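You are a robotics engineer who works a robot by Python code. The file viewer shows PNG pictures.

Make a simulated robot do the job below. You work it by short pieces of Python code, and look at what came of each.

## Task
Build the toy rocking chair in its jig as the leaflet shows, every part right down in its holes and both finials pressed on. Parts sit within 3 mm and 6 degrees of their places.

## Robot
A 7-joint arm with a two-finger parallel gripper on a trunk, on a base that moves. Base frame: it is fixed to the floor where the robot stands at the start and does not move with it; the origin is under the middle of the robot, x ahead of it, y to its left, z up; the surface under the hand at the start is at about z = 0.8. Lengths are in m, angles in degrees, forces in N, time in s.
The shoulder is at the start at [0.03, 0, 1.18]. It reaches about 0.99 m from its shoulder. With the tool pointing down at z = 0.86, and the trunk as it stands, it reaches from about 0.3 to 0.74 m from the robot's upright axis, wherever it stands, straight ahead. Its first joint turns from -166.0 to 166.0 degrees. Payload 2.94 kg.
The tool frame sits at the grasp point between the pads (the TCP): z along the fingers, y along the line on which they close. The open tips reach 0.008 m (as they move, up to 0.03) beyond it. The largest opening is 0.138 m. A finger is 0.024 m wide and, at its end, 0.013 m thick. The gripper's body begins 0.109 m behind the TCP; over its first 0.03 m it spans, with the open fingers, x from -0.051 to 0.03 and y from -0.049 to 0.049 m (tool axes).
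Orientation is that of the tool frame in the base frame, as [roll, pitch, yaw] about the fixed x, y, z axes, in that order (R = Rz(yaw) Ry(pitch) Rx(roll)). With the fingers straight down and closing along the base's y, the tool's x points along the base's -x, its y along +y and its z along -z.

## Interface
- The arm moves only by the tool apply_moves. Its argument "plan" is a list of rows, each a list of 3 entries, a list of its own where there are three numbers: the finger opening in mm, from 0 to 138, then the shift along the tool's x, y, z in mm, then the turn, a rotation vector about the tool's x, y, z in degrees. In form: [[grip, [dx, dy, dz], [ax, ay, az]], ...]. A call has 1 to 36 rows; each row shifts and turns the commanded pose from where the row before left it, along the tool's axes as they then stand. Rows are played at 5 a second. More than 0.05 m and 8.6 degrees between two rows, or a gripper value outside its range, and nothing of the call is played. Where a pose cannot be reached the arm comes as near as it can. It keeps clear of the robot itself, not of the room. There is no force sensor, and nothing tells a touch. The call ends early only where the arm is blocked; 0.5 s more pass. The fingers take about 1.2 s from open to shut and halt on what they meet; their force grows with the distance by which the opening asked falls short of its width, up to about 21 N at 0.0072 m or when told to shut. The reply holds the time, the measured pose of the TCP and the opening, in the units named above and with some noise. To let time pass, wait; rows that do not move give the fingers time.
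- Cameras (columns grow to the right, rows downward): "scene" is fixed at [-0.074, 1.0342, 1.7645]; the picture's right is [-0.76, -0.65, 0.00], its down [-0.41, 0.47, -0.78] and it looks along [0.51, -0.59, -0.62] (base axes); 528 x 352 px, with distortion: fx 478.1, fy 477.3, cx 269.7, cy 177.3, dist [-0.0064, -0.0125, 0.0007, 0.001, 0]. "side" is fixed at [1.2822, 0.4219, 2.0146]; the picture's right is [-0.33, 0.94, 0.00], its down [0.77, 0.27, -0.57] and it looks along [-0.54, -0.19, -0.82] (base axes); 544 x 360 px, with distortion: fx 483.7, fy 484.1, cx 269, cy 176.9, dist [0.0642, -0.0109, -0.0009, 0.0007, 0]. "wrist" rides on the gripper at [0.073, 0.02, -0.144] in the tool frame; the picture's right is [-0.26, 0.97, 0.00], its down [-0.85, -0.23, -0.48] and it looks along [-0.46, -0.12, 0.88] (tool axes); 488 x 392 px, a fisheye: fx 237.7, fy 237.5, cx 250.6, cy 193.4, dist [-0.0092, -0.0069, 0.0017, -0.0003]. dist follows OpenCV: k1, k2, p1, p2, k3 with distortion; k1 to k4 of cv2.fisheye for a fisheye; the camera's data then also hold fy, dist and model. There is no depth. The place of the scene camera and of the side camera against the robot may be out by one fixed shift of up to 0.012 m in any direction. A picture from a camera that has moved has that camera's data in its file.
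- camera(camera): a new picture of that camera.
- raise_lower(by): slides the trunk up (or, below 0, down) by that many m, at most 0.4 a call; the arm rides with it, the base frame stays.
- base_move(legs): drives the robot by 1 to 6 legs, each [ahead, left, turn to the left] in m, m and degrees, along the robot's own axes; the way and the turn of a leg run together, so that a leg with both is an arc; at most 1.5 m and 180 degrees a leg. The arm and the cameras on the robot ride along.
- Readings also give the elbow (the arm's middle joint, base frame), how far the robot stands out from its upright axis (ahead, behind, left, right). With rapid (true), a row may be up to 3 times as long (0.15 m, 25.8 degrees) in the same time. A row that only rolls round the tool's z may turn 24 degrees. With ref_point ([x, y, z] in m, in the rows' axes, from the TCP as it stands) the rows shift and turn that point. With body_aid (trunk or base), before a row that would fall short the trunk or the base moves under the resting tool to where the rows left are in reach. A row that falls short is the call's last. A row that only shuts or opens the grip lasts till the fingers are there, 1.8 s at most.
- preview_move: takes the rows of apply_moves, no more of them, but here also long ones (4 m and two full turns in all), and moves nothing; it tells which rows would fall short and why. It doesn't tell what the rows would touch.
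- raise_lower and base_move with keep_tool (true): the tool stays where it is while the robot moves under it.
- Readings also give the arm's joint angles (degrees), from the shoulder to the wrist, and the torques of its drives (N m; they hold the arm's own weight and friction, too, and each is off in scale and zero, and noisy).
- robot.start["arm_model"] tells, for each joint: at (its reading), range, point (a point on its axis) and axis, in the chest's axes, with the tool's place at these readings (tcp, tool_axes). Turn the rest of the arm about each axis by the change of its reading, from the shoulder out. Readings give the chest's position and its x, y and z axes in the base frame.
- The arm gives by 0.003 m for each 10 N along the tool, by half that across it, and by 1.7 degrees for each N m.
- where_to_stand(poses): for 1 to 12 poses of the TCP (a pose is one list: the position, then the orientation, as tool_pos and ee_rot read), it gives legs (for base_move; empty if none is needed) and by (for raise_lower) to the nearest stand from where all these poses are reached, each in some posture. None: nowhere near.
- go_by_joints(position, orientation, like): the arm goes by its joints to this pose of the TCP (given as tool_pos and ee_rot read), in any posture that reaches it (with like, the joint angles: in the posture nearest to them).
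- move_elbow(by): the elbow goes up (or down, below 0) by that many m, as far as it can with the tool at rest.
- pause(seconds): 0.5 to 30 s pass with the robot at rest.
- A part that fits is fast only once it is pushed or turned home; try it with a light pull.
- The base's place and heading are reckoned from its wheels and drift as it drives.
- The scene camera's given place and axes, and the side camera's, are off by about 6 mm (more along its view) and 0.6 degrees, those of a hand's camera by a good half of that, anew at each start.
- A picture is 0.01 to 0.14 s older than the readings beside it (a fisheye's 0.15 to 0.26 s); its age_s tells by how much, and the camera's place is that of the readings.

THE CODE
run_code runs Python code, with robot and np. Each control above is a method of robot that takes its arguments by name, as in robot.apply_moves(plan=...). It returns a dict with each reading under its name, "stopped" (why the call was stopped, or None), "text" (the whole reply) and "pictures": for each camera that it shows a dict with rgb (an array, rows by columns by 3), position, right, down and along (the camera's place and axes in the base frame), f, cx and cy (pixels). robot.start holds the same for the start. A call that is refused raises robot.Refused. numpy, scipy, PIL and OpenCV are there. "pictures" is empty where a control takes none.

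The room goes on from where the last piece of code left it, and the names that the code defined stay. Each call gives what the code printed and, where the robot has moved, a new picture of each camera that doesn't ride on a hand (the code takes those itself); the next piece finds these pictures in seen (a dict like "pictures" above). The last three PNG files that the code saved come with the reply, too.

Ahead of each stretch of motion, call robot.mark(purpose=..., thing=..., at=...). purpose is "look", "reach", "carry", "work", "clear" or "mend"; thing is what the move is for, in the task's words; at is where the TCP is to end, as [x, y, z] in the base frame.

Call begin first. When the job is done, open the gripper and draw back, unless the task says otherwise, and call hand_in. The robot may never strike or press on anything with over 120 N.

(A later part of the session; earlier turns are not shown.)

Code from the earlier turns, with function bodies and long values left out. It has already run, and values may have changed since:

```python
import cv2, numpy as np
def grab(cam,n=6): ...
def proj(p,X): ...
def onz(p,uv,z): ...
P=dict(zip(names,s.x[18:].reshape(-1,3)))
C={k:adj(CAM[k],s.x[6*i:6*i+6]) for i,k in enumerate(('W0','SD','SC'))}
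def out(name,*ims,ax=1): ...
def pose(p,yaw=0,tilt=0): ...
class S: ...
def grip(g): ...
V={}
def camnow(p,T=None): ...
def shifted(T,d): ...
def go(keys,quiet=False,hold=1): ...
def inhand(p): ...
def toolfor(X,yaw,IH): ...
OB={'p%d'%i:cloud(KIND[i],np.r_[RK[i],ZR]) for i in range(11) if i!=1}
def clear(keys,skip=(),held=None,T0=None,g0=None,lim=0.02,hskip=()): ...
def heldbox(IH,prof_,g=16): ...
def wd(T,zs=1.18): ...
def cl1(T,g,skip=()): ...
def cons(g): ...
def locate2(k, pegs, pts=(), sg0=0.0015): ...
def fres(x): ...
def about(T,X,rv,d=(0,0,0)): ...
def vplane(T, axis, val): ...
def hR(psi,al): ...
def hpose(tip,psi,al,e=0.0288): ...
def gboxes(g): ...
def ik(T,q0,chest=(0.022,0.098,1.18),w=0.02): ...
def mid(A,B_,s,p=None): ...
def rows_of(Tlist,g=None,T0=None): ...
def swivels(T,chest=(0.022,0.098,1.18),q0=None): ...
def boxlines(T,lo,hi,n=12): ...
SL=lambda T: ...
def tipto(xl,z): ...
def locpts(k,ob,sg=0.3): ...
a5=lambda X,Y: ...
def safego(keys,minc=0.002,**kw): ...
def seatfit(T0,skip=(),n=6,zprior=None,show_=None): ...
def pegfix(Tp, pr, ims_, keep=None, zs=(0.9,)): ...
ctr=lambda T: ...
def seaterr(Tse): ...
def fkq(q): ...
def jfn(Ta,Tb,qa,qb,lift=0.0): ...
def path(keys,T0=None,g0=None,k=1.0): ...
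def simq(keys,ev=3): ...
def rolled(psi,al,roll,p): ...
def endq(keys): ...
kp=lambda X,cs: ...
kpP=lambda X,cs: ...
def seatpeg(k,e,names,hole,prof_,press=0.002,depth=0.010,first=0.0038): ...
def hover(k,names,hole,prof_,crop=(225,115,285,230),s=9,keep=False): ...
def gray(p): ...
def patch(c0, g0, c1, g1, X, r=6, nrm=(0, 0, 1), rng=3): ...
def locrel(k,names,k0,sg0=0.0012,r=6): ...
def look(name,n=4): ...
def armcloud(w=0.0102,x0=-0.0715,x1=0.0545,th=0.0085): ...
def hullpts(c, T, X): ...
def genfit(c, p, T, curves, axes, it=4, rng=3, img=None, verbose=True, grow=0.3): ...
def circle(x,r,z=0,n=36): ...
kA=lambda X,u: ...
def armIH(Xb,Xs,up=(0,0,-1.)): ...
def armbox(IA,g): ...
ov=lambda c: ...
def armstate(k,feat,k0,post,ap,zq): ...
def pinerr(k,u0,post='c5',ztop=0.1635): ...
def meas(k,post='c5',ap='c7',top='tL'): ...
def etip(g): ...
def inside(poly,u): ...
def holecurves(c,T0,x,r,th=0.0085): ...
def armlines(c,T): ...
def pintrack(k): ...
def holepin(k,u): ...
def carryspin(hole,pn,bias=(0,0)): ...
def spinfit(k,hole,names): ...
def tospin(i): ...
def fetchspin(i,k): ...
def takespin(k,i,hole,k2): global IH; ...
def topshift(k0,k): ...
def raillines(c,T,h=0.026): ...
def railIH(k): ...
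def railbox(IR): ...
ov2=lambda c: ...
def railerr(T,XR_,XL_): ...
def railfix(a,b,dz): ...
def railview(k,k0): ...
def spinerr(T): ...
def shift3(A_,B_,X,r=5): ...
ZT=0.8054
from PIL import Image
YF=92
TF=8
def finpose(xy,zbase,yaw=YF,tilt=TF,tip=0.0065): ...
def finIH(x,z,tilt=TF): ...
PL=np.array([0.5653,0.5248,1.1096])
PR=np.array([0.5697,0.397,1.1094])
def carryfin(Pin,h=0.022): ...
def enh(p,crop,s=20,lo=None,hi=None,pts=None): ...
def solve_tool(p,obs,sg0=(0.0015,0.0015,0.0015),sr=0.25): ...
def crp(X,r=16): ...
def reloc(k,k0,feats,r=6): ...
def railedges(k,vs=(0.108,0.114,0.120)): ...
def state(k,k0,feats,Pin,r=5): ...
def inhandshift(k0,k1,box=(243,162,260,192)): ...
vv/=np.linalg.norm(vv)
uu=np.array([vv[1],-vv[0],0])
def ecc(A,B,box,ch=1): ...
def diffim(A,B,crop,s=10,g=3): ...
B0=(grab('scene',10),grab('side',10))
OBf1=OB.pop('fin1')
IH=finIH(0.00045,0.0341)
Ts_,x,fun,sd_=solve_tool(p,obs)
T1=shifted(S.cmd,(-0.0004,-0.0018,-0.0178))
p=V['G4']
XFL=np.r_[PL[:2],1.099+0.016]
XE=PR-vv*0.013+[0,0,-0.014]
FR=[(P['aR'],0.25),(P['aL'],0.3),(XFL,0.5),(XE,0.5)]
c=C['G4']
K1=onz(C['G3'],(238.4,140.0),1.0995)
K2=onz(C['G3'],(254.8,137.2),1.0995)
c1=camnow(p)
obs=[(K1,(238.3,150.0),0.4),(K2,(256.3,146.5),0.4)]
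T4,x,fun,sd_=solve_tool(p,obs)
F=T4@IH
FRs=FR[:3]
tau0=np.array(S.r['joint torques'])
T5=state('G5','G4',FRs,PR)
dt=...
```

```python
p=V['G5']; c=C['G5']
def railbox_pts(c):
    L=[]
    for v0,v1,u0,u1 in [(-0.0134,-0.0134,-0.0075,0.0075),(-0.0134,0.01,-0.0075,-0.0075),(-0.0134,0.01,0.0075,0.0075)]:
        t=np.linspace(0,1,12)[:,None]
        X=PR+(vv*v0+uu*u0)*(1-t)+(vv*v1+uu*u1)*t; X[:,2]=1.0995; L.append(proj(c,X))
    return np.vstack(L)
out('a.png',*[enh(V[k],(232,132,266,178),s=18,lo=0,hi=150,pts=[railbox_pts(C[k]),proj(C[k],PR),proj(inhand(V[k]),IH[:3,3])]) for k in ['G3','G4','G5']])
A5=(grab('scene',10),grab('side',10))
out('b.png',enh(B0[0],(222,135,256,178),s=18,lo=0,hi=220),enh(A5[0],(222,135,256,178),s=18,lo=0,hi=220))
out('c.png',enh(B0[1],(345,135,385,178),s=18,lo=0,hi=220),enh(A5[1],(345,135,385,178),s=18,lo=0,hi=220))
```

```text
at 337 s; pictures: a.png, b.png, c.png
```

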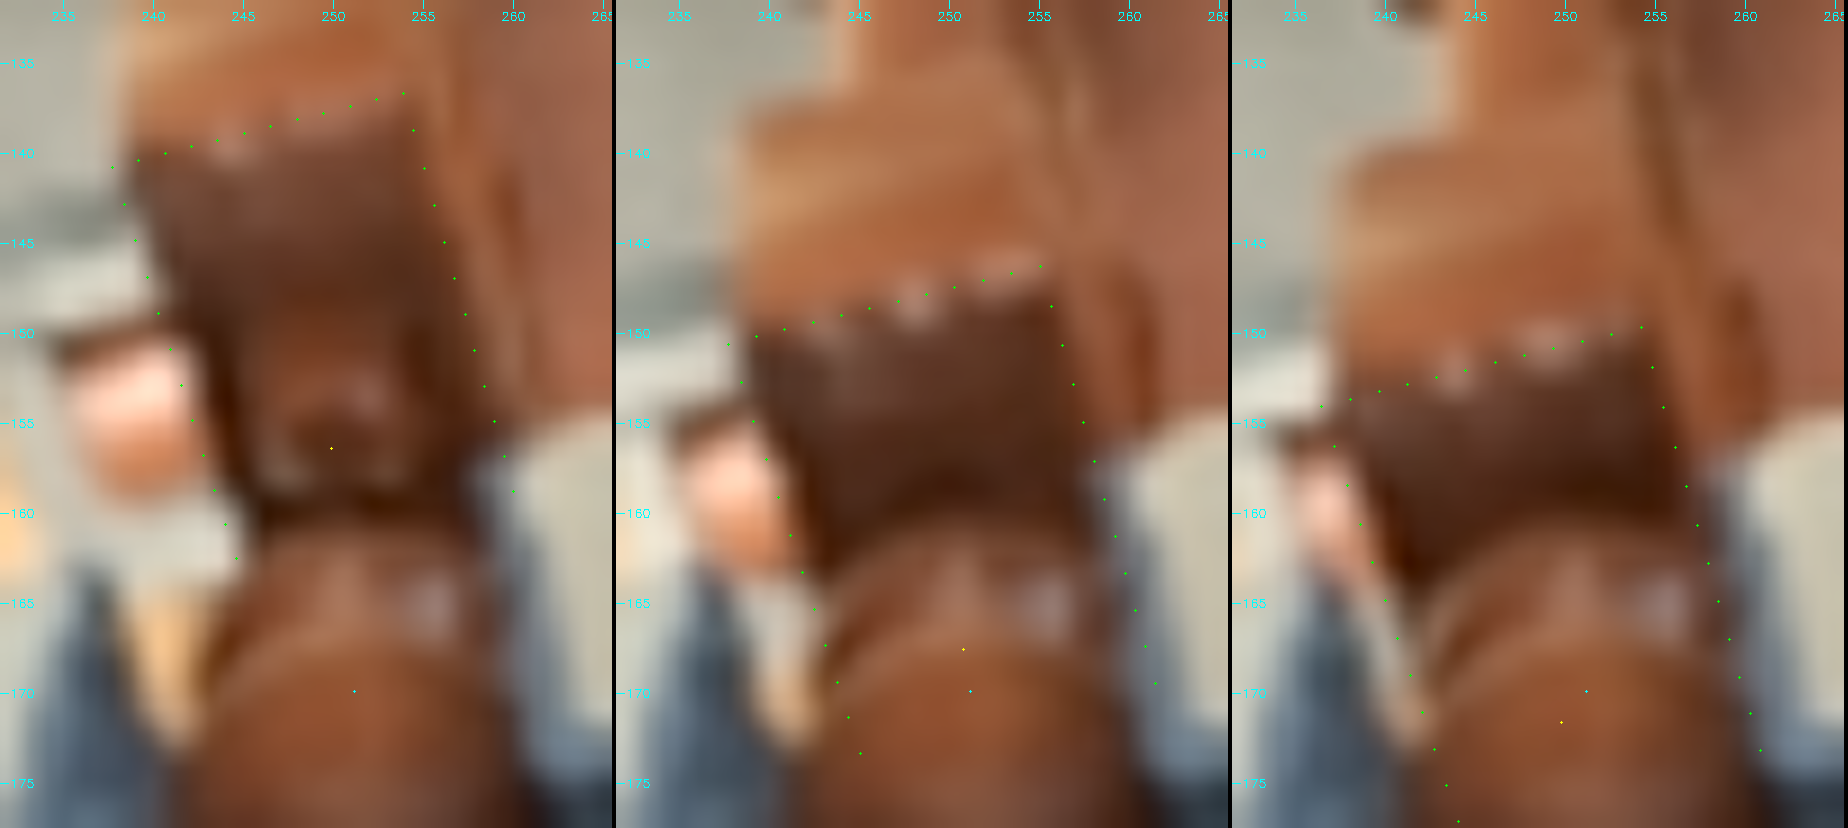

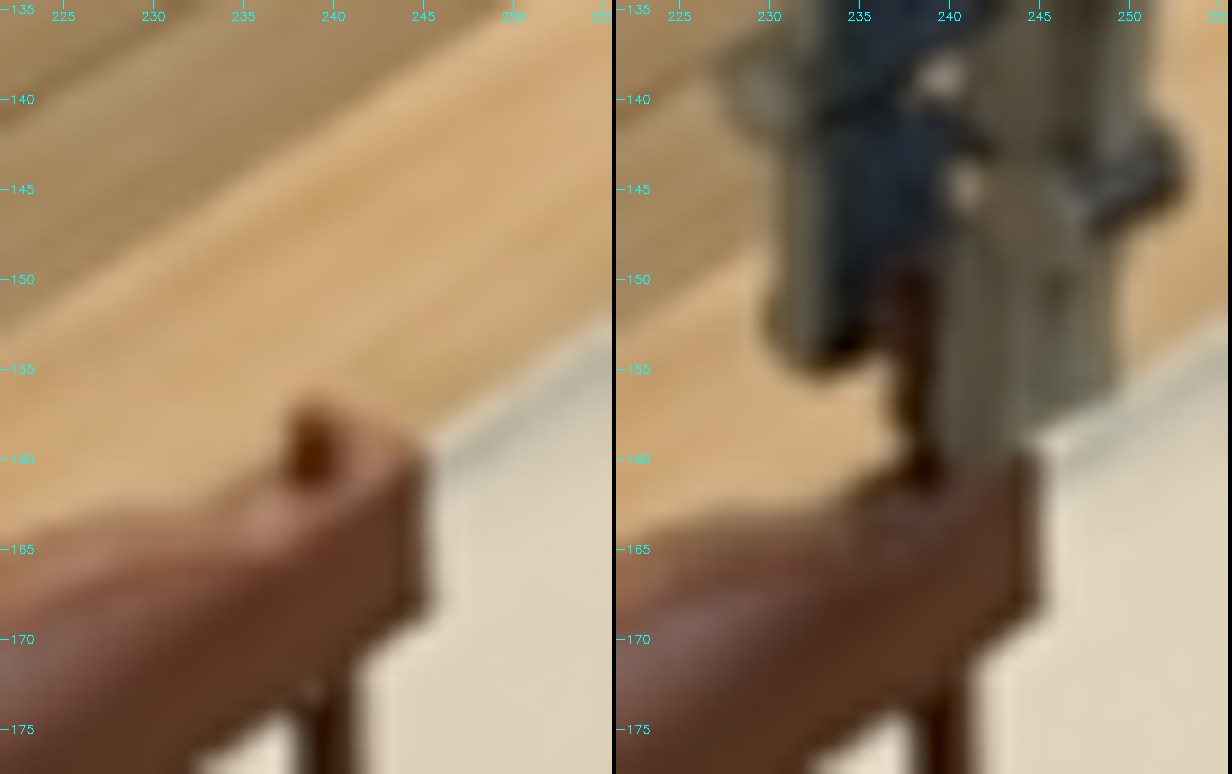

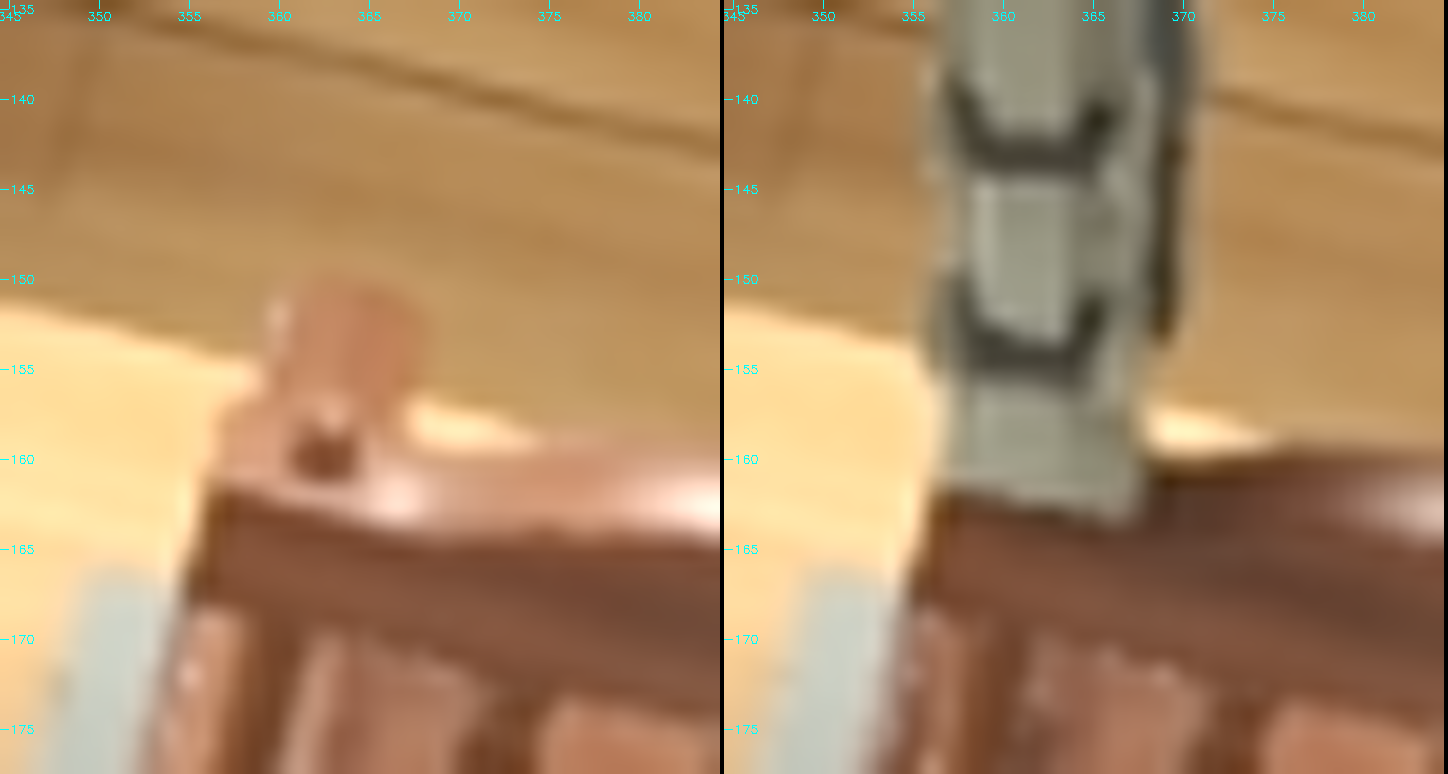

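```python
IH=finIH(0.0012,0.0325)
print(np.round(proj(inhand(V['G5']),IH[:3,3]),2),np.round(proj(inhand(V['G5']),finIH(0.00045,0.0341)[:3,3]),2))
print('now',np.round(((T5@IH)[:3,3]-PR)*1000,2),'G4',np.round(((T4@IH)[:3,3]-PR)*1000,2))
robot.mark(purpose='mend',thing='finial',at=[float(x) for x in shifted(S.cmd,(0.0005,0.0012,0))[:3,3]])
Ta=shifted(S.cmd,(0,0,0.0045)); Tb=shifted(Ta,(0.0005,0.0012,0.0))
go([dict(T=Ta,v=0.02,ramp=0.2),dict(T=Tb,v=0.01,ramp=0.2,ov=0.1)])
T6=state('G6','G4',FRs,PR)
print(np.round(np.array(S.r['joint torques'])-tau0,2), inhandshift('G4','G6'))
out('a.png',*[enh(V[k],(232,132,266,178),s=18,lo=0,hi=150,pts=[railbox_pts(C[k]),proj(C[k],PR),proj(inhand(V[k]),IH[:3,3])]) for k in ['G4','G6']])
A6=(grab('scene',10),grab('side',10))
out('b.png',enh(A5[0],(228,145,252,170),s=26,lo=0,hi=220),enh(A6[0],(228,145,252,170),s=26,lo=0,hi=220))
```

```text
[250.95 169.85] [251.19 169.9 ]
now [-1.19 -1.   -0.69] G4 [-0.16 -1.02  5.39]
t 337.7 stop None gap 0.0171 cmd [0.5705 0.3915 1.1414] read-cmd [ 0.55  2.01 -0.13  0.    0.    0.2 ] fk-cmd [-1.26  2.93  0.75  0.04  0.19  0.13]
   q [1.1, 42.5, 50.3, 68.9, -25.5, 76.8, -48.0] tau [-0.31, -17.59, 4.56, -8.26, 0.03, -0.24, -0.13] chest [0.022, 0.0991, 1.1801]
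[315.31 107.32] [316.25 106.88] (np.float64(0.9739060122728408),)
[324.88 188.21] [325.72 187.71] (np.float64(0.9407815772336675),)
[278.76 265.99] [280.01 265.74] (np.float64(0.9820153306192474),)
[-1.18 -0.18  0.08 -0.05  0.02  0.08] [ 0.1  0.1 -0.  -0.3  0.2  0.2 -0.8 -0.1  0.1 -0.2  0.1  0.3] [0.55 0.67 0.78 0.21 0.18 0.16]
base-pin mm [-0.23  0.07  0.47] axis [ 0.002 -0.     1.   ] cmd-based z -0.32
[ 0.43 -0.3   0.33 -0.54  0.08 -0.11 -0.08] (array([-0.08,  0.06], dtype=float32), 0.996)
at 338 s; pictures: scene, side, a.png, b.png
```

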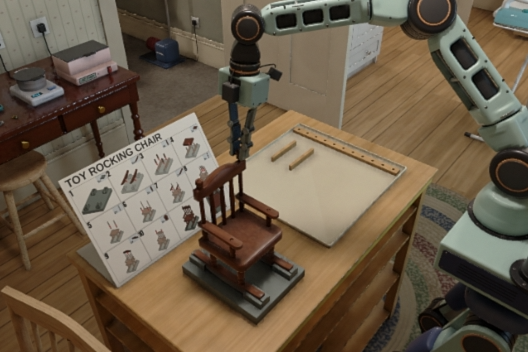

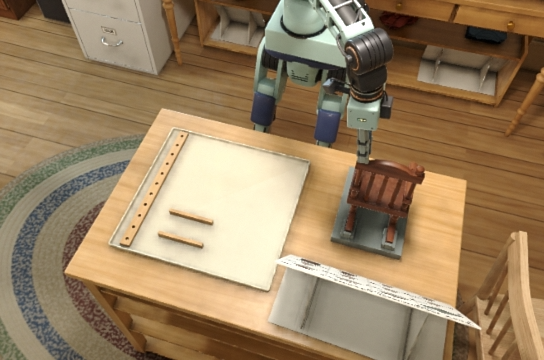

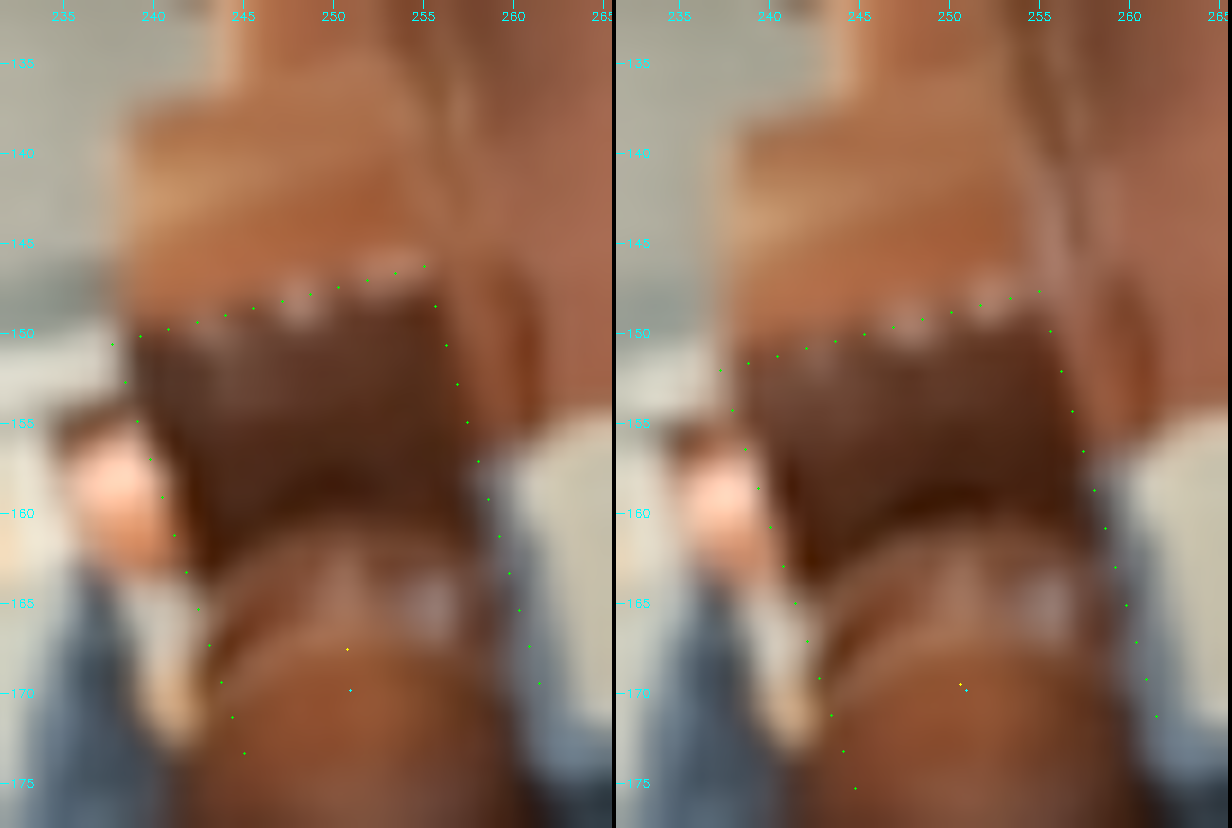

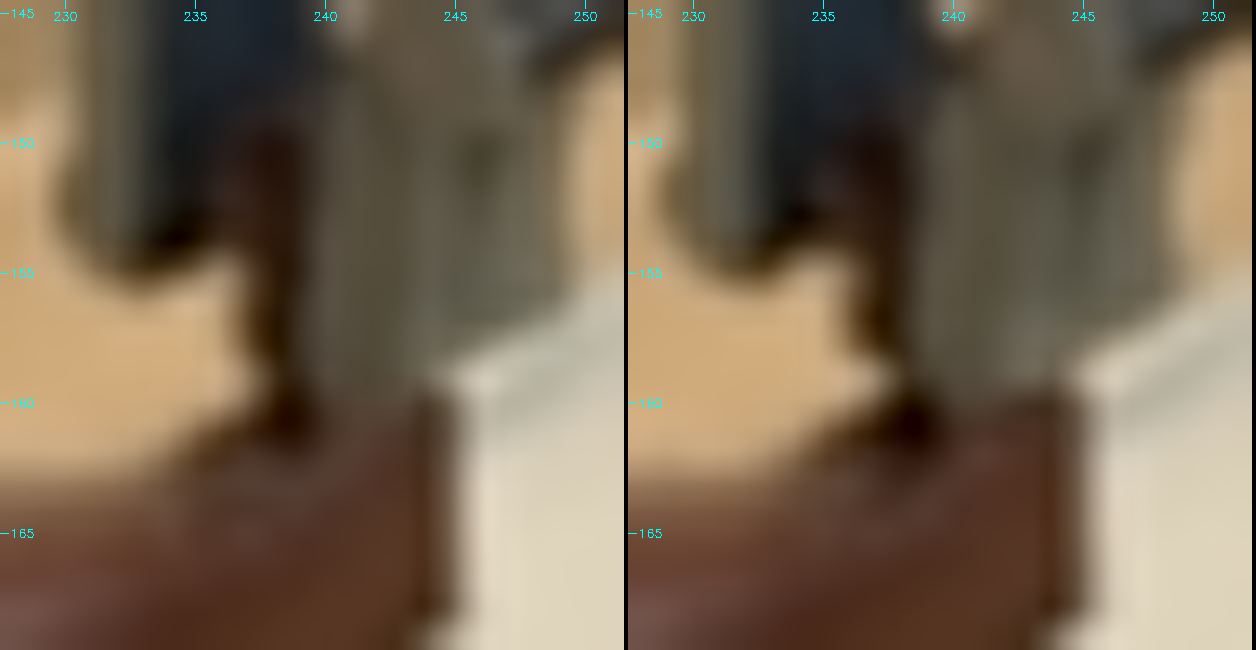

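```python
robot.mark(purpose='work',thing='finial',at=[float(x) for x in toolfor(PR-[0,0,0.0105],YF,IH)[:3,3]])
go([dict(T=shifted(S.cmd,(0.0001,0.0002,-0.0058)),v=0.015,ramp=0.25)])
T7=state('G7','G6',FRs,PR)
dt=np.array(S.r['joint torques'])-tau0; print(np.round(dt,2), inhandshift('G6','G7'))
ks=['G6','G7']
if dt[1]<1.4 and dt[3]<1.1:
    go([dict(T=shifted(S.cmd,(0,0,-0.0135)),v=0.015,ramp=0.25)])
    T8=state('G8','G7',FRs,PR)
    dt=np.array(S.r['joint torques'])-tau0; print(np.round(dt,2), inhandshift('G7','G8'))
    ks.append('G8')
out('a.png',*[enh(V[k],(225,135,275,200),s=11,lo=0,hi=150) for k in ks])
```

```text
t 338.8 stop None gap 0.0171 cmd [0.5706 0.3917 1.1356] read-cmd [0.35 2.71 1.27 0.   0.   0.2 ] fk-cmd [-0.69  2.62  0.66 -0.01  0.19  0.1 ]
   q [1.1, 42.8, 50.1, 69.4, -25.7, 76.1, -47.9] tau [0.05, -18.1, 4.52, -8.03, 0.09, -0.3, -0.07] chest [0.022, 0.099, 1.1801]
[317.45 107.83] [317.3  107.39] (np.float64(0.9478475809109871),)
[326.48 189.86] [326.67 189.27] (np.float64(0.8676850043868571),)
[280.59 269.84] [280.4 269. ] (np.float64(0.980255494741263),)
[ 0.07 -0.26 -0.76 -0.02  0.07  0.07] [-0.2  0.2  0.5 -0.2 -0.4 -0.2  0.  -0.2 -0.5 -0.1  0.3  0.3] [0.53 0.65 0.77 0.21 0.18 0.16]
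base-pin mm [ 0.89  0.85 -5.58] axis [ 0.0028 -0.0005  1.    ] cmd-based z -6.12
[ 0.79 -0.81  0.29 -0.31  0.14 -0.17 -0.02] (array([ 0.17, -0.2 ], dtype=float32), 0.992)
t 340.4 stop None gap 0.0171 cmd [0.5706 0.3917 1.1221] read-cmd [-1.55  2.21  8.87  0.41 -0.28 -0.04] fk-cmd [-0.87  1.8  10.07  0.41 -0.21  0.05]
   q [1.4, 42.8, 50.0, 70.5, -25.7, 74.6, -47.8] tau [-0.62, -10.61, 1.94, -3.26, -0.34, 0.1, -0.07] chest [0.0212, 0.0972, 1.1809]
[318.54 108.75] [318.04 108.75] (np.float64(0.9424582166494777),)
[327.55 191.63] [327.3  191.16] (np.float64(0.866827264441308),)
[279.04 273.26] [280.01 272.54] (np.float64(0.9725482449261629),)
[-0.38  0.62 -1.08 -0.02 -0.23  0.14] [-0.3  0.2 -0.3 -0.1  0.9 -0.2 -0.3  0.4 -0.7 -0.1 -0.9  0.6] [0.52 0.63 0.76 0.21 0.18 0.16]
base-pin mm [ -0.61   0.88 -10.71] axis [-0.0079 -0.0063  0.9999] cmd-based z -19.62
[ 0.12  6.68 -2.29  4.46 -0.29  0.23 -0.02] (array([-0.13,  0.14], dtype=float32), 0.966)
at 340 s; pictures: scene, side, a.png
```

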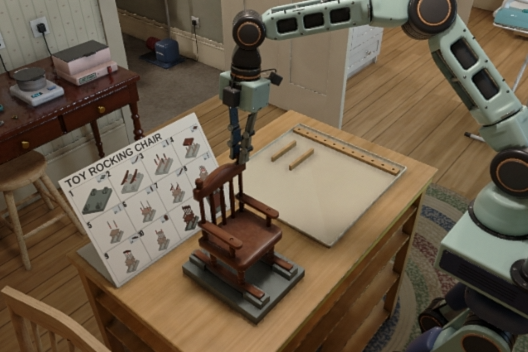

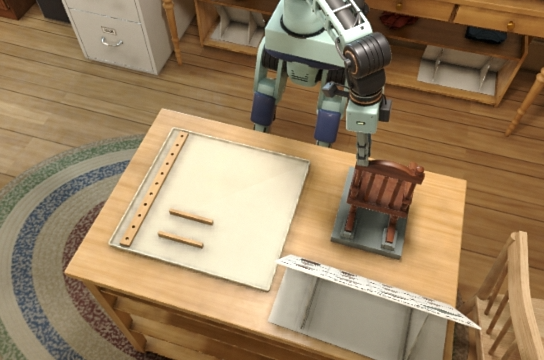

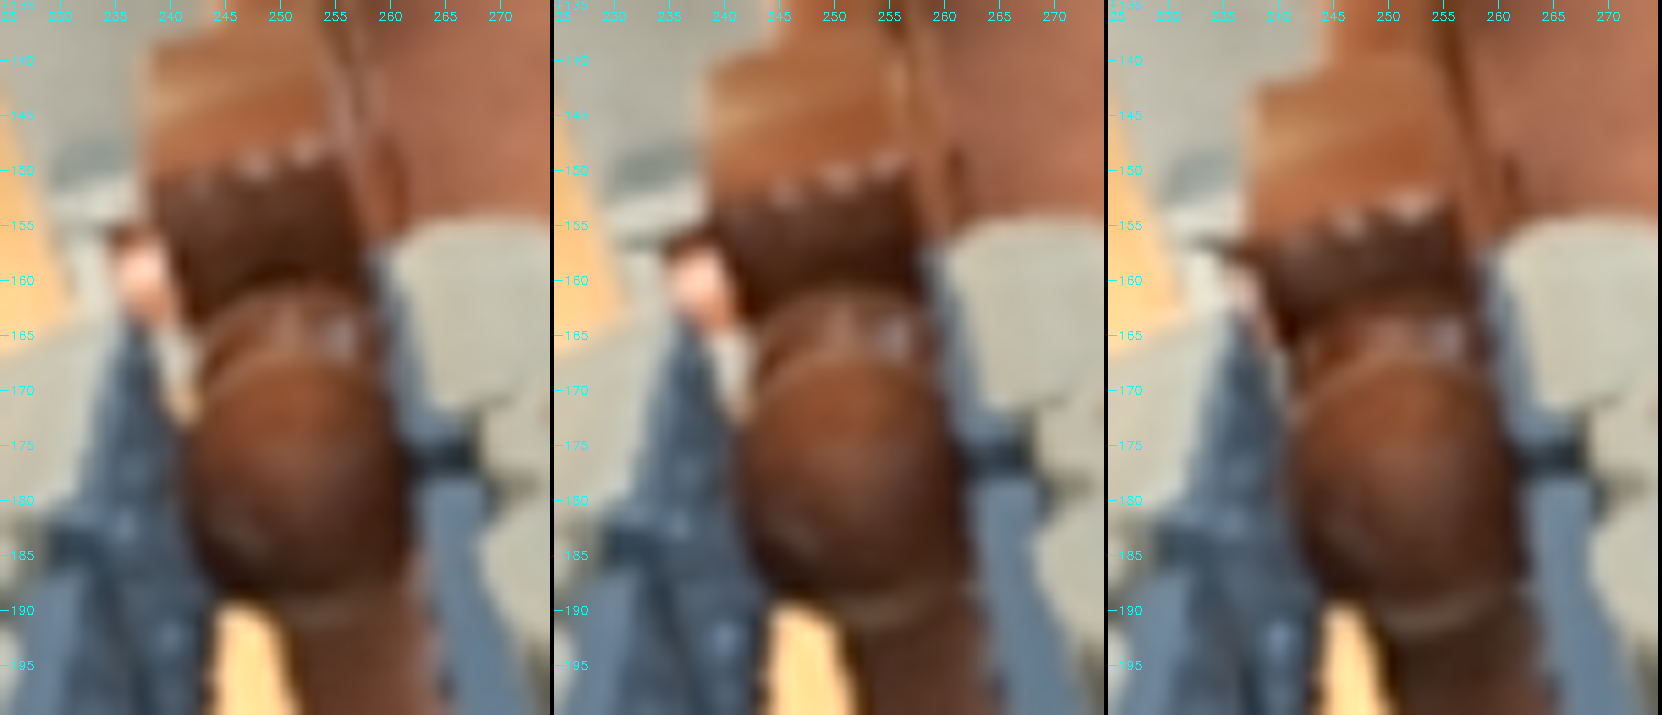

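```python
A8=(grab('scene',10),grab('side',10))
go([dict(T=shifted(S.cmd,(0,0,0.0108)),v=0.02,ramp=0.25)])
T9=state('G9','G8',FRs,PR)
print(np.round(np.array(S.r['joint torques'])-tau0,2), inhandshift('G8','G9'))
A9=(grab('scene',10),grab('side',10))
cr=(180,140,290,290)
out('a.png',enh(A9[0],cr,s=6,lo=0,hi=200),diffim(B0[0],A8[0],cr,6),diffim(A8[0],A9[0],cr,6))
for k,b_ in {'rail R low':(240,164,249,174),'armR':(233,192,238,202),'armR top':(242,192,250,199),'rail L corner':(191,194,201,204),'hand':(240,135,252,152)}.items(): print(k,ecc(A8[0],A9[0],b_))
out('b.png',*[enh(V[k],(225,135,275,200),s=11,lo=0,hi=150) for k in ['G8','G9']])
```

```text
t 341.5 stop None gap 0.0171 cmd [0.5706 0.3917 1.1329] read-cmd [-2.05  2.41  1.27 -0.    0.1   0.11] fk-cmd [-2.36  2.49  1.61 -0.08  0.05  0.08]
   q [1.0, 42.6, 49.8, 69.9, -25.6, 75.6, -47.8] tau [-0.48, -18.34, 4.56, -8.14, 0.11, -0.19, -0.12] chest [0.0211, 0.0984, 1.1802]
[318.09 108.82] [316.47 108.32] (np.float64(0.9273726541527362),)
[327.07 191.33] [326.03 190.43] (np.float64(0.9633314251360711),)
[280.49 272.84] [279.18 270.75] (np.float64(0.9945973765341352),)
[ 1.14 -0.1  -2.38 -0.02 -0.03  0.04] [-0.4  0.3  0.5  0.1 -0.3 -0.9  0.8 -0.1 -1.6 -0.1 -0.1  0.2] [0.53 0.64 0.76 0.21 0.18 0.16]
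base-pin mm [ 0.29  0.62 -8.95] axis [0.0004 0.0001 1.    ] cmd-based z -8.82
[ 0.26 -1.05  0.33 -0.42  0.16 -0.06 -0.07] (array([ 0.09, -0.39], dtype=float32), 0.989)
rail R low (array([ 0.  , -0.49]), 2.5)
armR (array([ 0.02, -0.49]), 3.9)
armR top (array([ 0.06, -0.29]), 12.5)
rail L corner (array([-0.  ,  0.03]), 4.3)
hand (array([-0.14, -0.98]), 5.6)
at 342 s; pictures: scene, side, a.png, b.png
```

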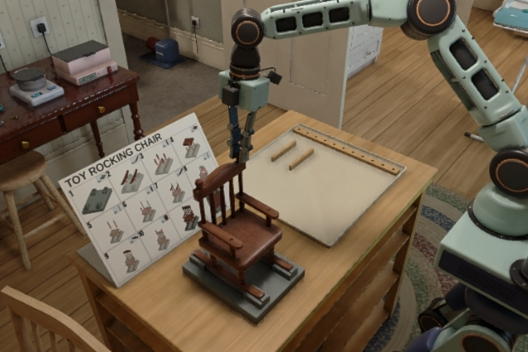

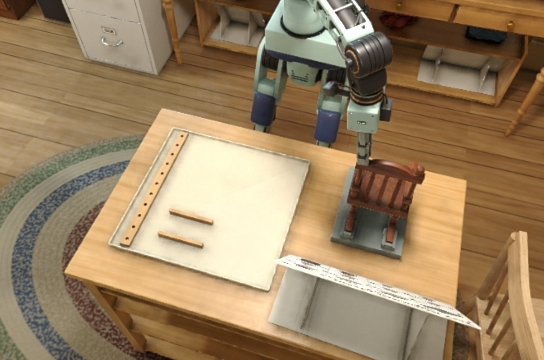

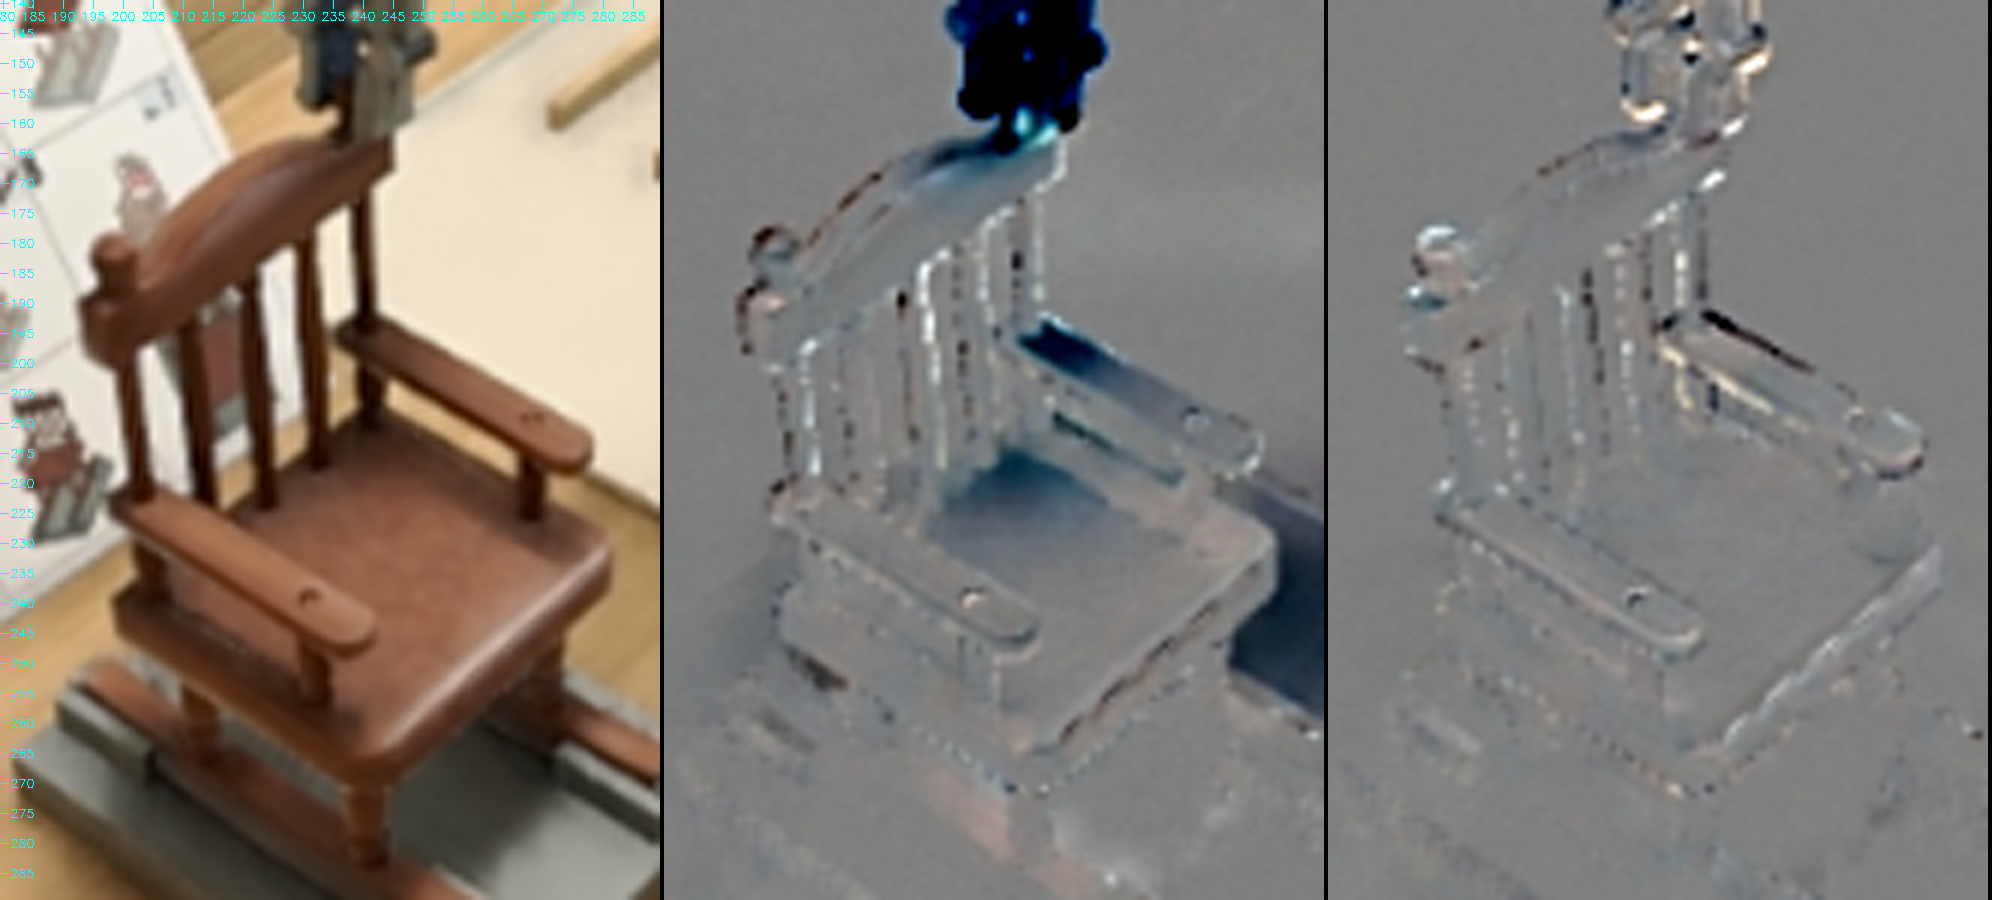

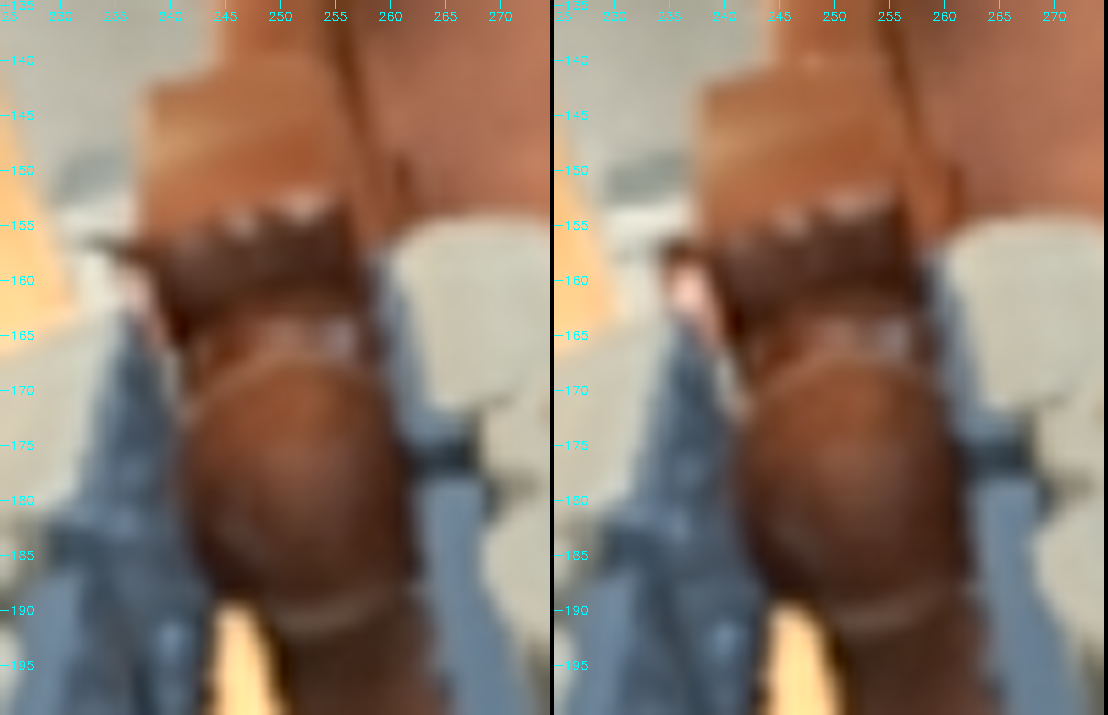

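```python
go([dict(T=shifted(S.cmd,(0,0,-0.0070)),v=0.02,ramp=0.25)])
print(np.round(np.array(S.r['joint torques'])-tau0,2))
A10=(grab('scene',10),grab('side',10))
BX2={'rail R low':(240,164,249,174),'armR':(233,192,238,202),'armR front':(270,208,281,220),'rail L corner':(191,194,201,204),'finL':(192,176,204,186),'armL back':(195,221,201,230),'armL front':(232,240,245,250),'seat':(272,226,284,242)}
for k,b_ in BX2.items(): print(k,'vs pressed',ecc(A8[0],A10[0],b_),'vs before',ecc(B0[0],A10[0],b_))
out('a.png',enh(A10[0],cr,s=6,lo=0,hi=200),diffim(A8[0],A10[0],cr,6))
Trel=shifted(S.cmd,(0,0,0.003))
Tu=shifted(Trel,(0,0,0.042))
Te=pose([0.50,0.24,1.17],YF,TF)
keys=[dict(T=Tu,v=0.1,ramp=0.35),dict(T=Te,v=0.2,ov=0.25,ramp=0.55)]
OB['finR']=OBf1-np.r_[OBf1[:10,:2].mean(0),ZT]+np.r_[PR[:2],1.099]
b=clear(keys,T0=Trel,g0=34,lim=0.04)
```

```text
t 342.4 stop None gap 0.0171 cmd [0.5706 0.3917 1.1259] read-cmd [-0.45  2.71  6.07  0.1  -0.1   0.09] fk-cmd [-1.02  2.16  6.73  0.2  -0.1   0.04]
   q [1.1, 42.8, 49.7, 70.1, -25.6, 75.0, -47.9] tau [-0.04, -13.74, 2.95, -5.5, -0.08, 0.01, -0.15] chest [0.0208, 0.0978, 1.1807]
[ 0.7   3.55 -1.28  2.22 -0.03  0.14 -0.1 ]
rail R low vs pressed (array([0., 0.]), 2.5) vs before (array([ 0., -0.]), 8.1)
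armR vs pressed (array([ 0.03, -0.05]), 1.7) vs before (array([-0.05, -0.06]), 3.9)
armR front vs pressed (array([-0.  ,  0.08]), 1.9) vs before (array([-0.03, -0.03]), 3.8)
rail L corner vs pressed (array([-0.01,  0.01]), 1.7) vs before (array([-0.06, -0.04]), 4.0)
finL vs pressed (array([-0.02,  0.02]), 2.3) vs before (array([-0.13, -0.23]), 4.6)
armL back vs pressed (array([0.01, 0.09]), 2.4) vs before (array([-0.02, -0.09]), 4.5)
armL front vs pressed (array([-0.  ,  0.07]), 1.1) vs before (array([-0.03, -0.15]), 2.3)
seat vs pressed (array([0., 0.]), 0.8) vs before (array([ 0.  , -0.01]), 11.0)
10 rows; clear mm (row, box): {'postR': (12.7, 0, 5), 'sp2': (34.7, 0, 13), 'rail': (9.6, 0, 13), 'finR': (7.8, 0, 5)}
at 342 s; pictures: scene, side, a.png
```

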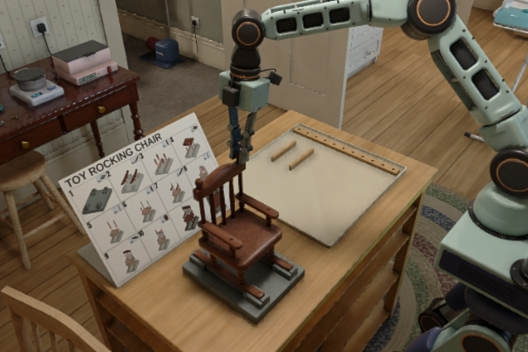

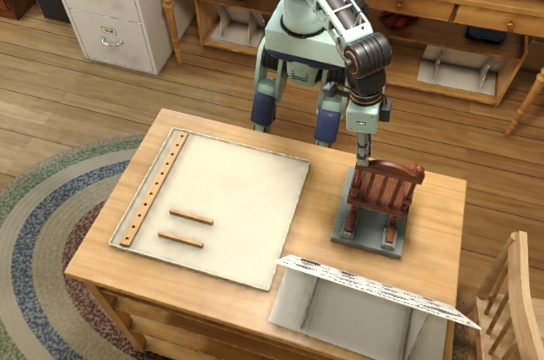

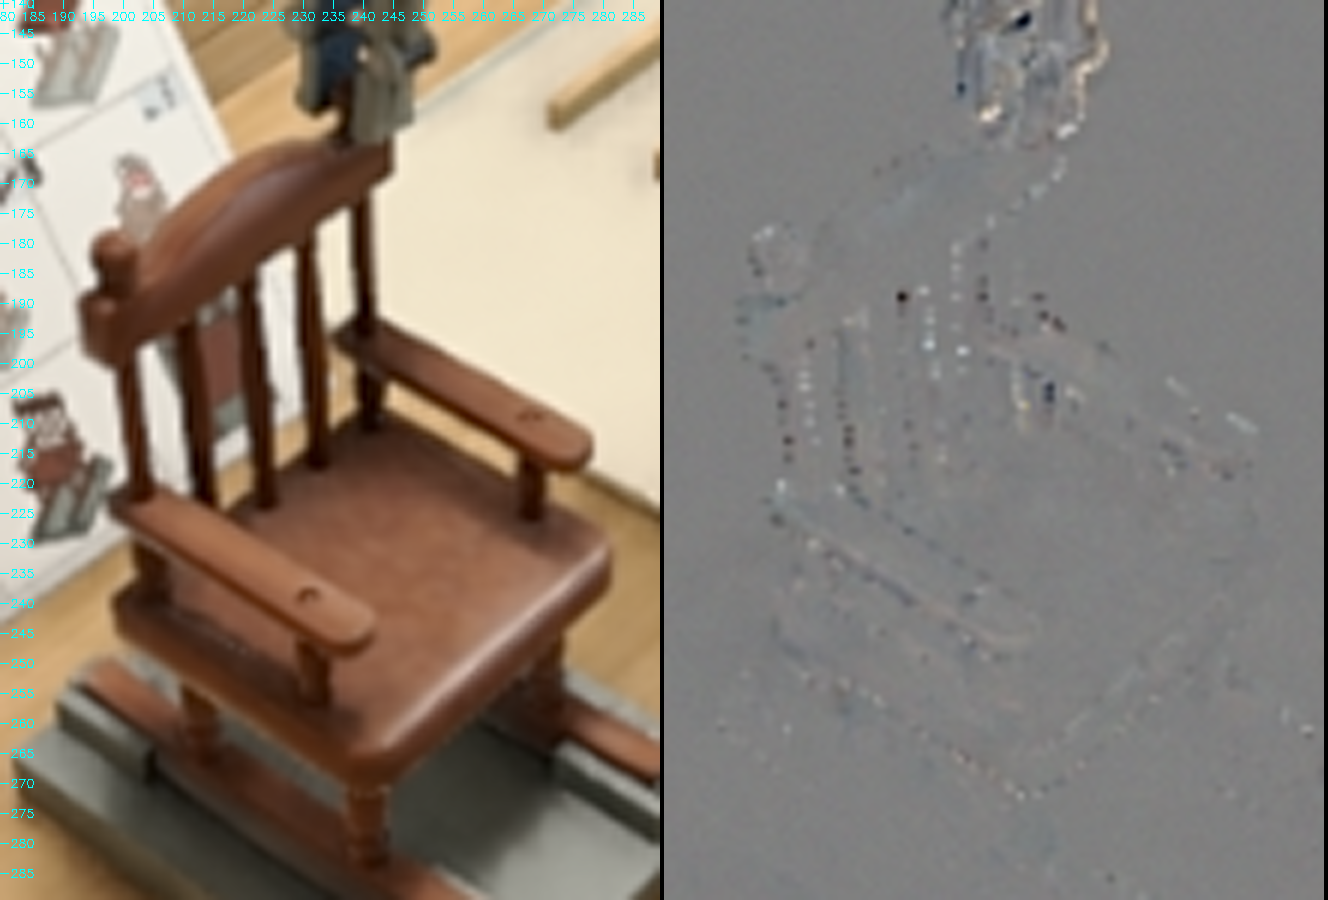

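```python
Te=pose([0.46,0.25,1.14],YF,18)
keys=[dict(T=Tu,v=0.1,ramp=0.35),dict(T=Te,g=60,v=0.2,ov=0.25,ramp=0.55)]
robot.mark(purpose='clear',thing='finial',at=[float(x) for x in Te[:3,3]])
go([dict(T=Trel,v=0.03,ramp=0.2)],quiet=True,hold=0)
grip(34)
safego(keys,minc=0.004,lim=0.04)
look('Z',8); p=V['Z']
Z=(grab('scene',12),grab('side',12))
out('a.png',enh(Z[0],(175,140,315,330),s=6,lo=0,hi=190),enh(Z[1],(325,110,440,300),s=6,lo=0,hi=230))
Image.fromarray(np.clip(p['rgb'],0,255).astype(np.uint8)).resize((1464,1176),Image.BICUBIC).save('b.png')
for k,b_ in BX2.items(): print(k,'vs pressed',ecc(A10[0],Z[0],b_),'vs before',ecc(B0[0],Z[0],b_))
```

```text
t 343.6 stop None gap 0.0339 cmd [0.5706 0.3917 1.1289] read-cmd [0.45 0.61 1.27 0.   0.   0.  ] fk-cmd [-1.26  1.34  1.78  0.1  -0.    0.06]
   q [1.3, 42.6, 49.7, 70.6, -25.5, 74.8, -47.9] tau [-0.86, -17.33, 4.61, -8.2, 0.03, -0.13, -0.14] chest [0.022, 0.0981, 1.1802]
10 rows; clear mm (row, box): {'postR': (12.7, 0, 5), 'sp2': (35.0, 0, 13), 'rail': (9.7, 0, 13), 'finR': (7.8, 0, 5)} every row is in reach
t 346.1 stop None gap 0.0595 cmd [0.46 0.25 1.14] read-cmd [-0.6  2.7  2.1 -0.1 -0.   0.1] fk-cmd [ 0.06  4.44  1.93 -0.15 -0.06  0.17]
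   q [47.4, 19.3, 68.4, 108.2, -1.0, 59.1, -72.8] tau [-0.78, -7.88, 2.81, -8.7, 0.26, -0.15, -0.07] chest [0.0224, 0.0998, 1.1795]
rail R low vs pressed (array([0.05, 0.01]), 2.6) vs before (array([0., 0.]), 6.4)
armR vs pressed (array([0.02, 0.01]), 2.6) vs before (array([-0.01, -0.03]), 2.7)
armR front vs pressed (array([0.  , 0.08]), 2.5) vs before (array([-0.02,  0.04]), 3.2)
rail L corner vs pressed (array([0.06, 0.05]), 3.0) vs before (array([-0.  ,  0.01]), 1.5)
finL vs pressed (array([0.06, 0.06]), 5.0) vs before (array([-0.01, -0.08]), 2.1)
armL back vs pressed (array([0.  , 0.05]), 2.3) vs before (array([-0.  , -0.04]), 2.9)
armL front vs pressed (array([0., 0.]), 3.0) vs before (array([-0.01, -0.1 ]), 1.4)
seat vs pressed (array([ 0.07, -0.26]), 7.7) vs before (array([ 0.02, -0.1 ]), 3.5)
at 346 s; pictures: scene, side, a.png, b.png
```

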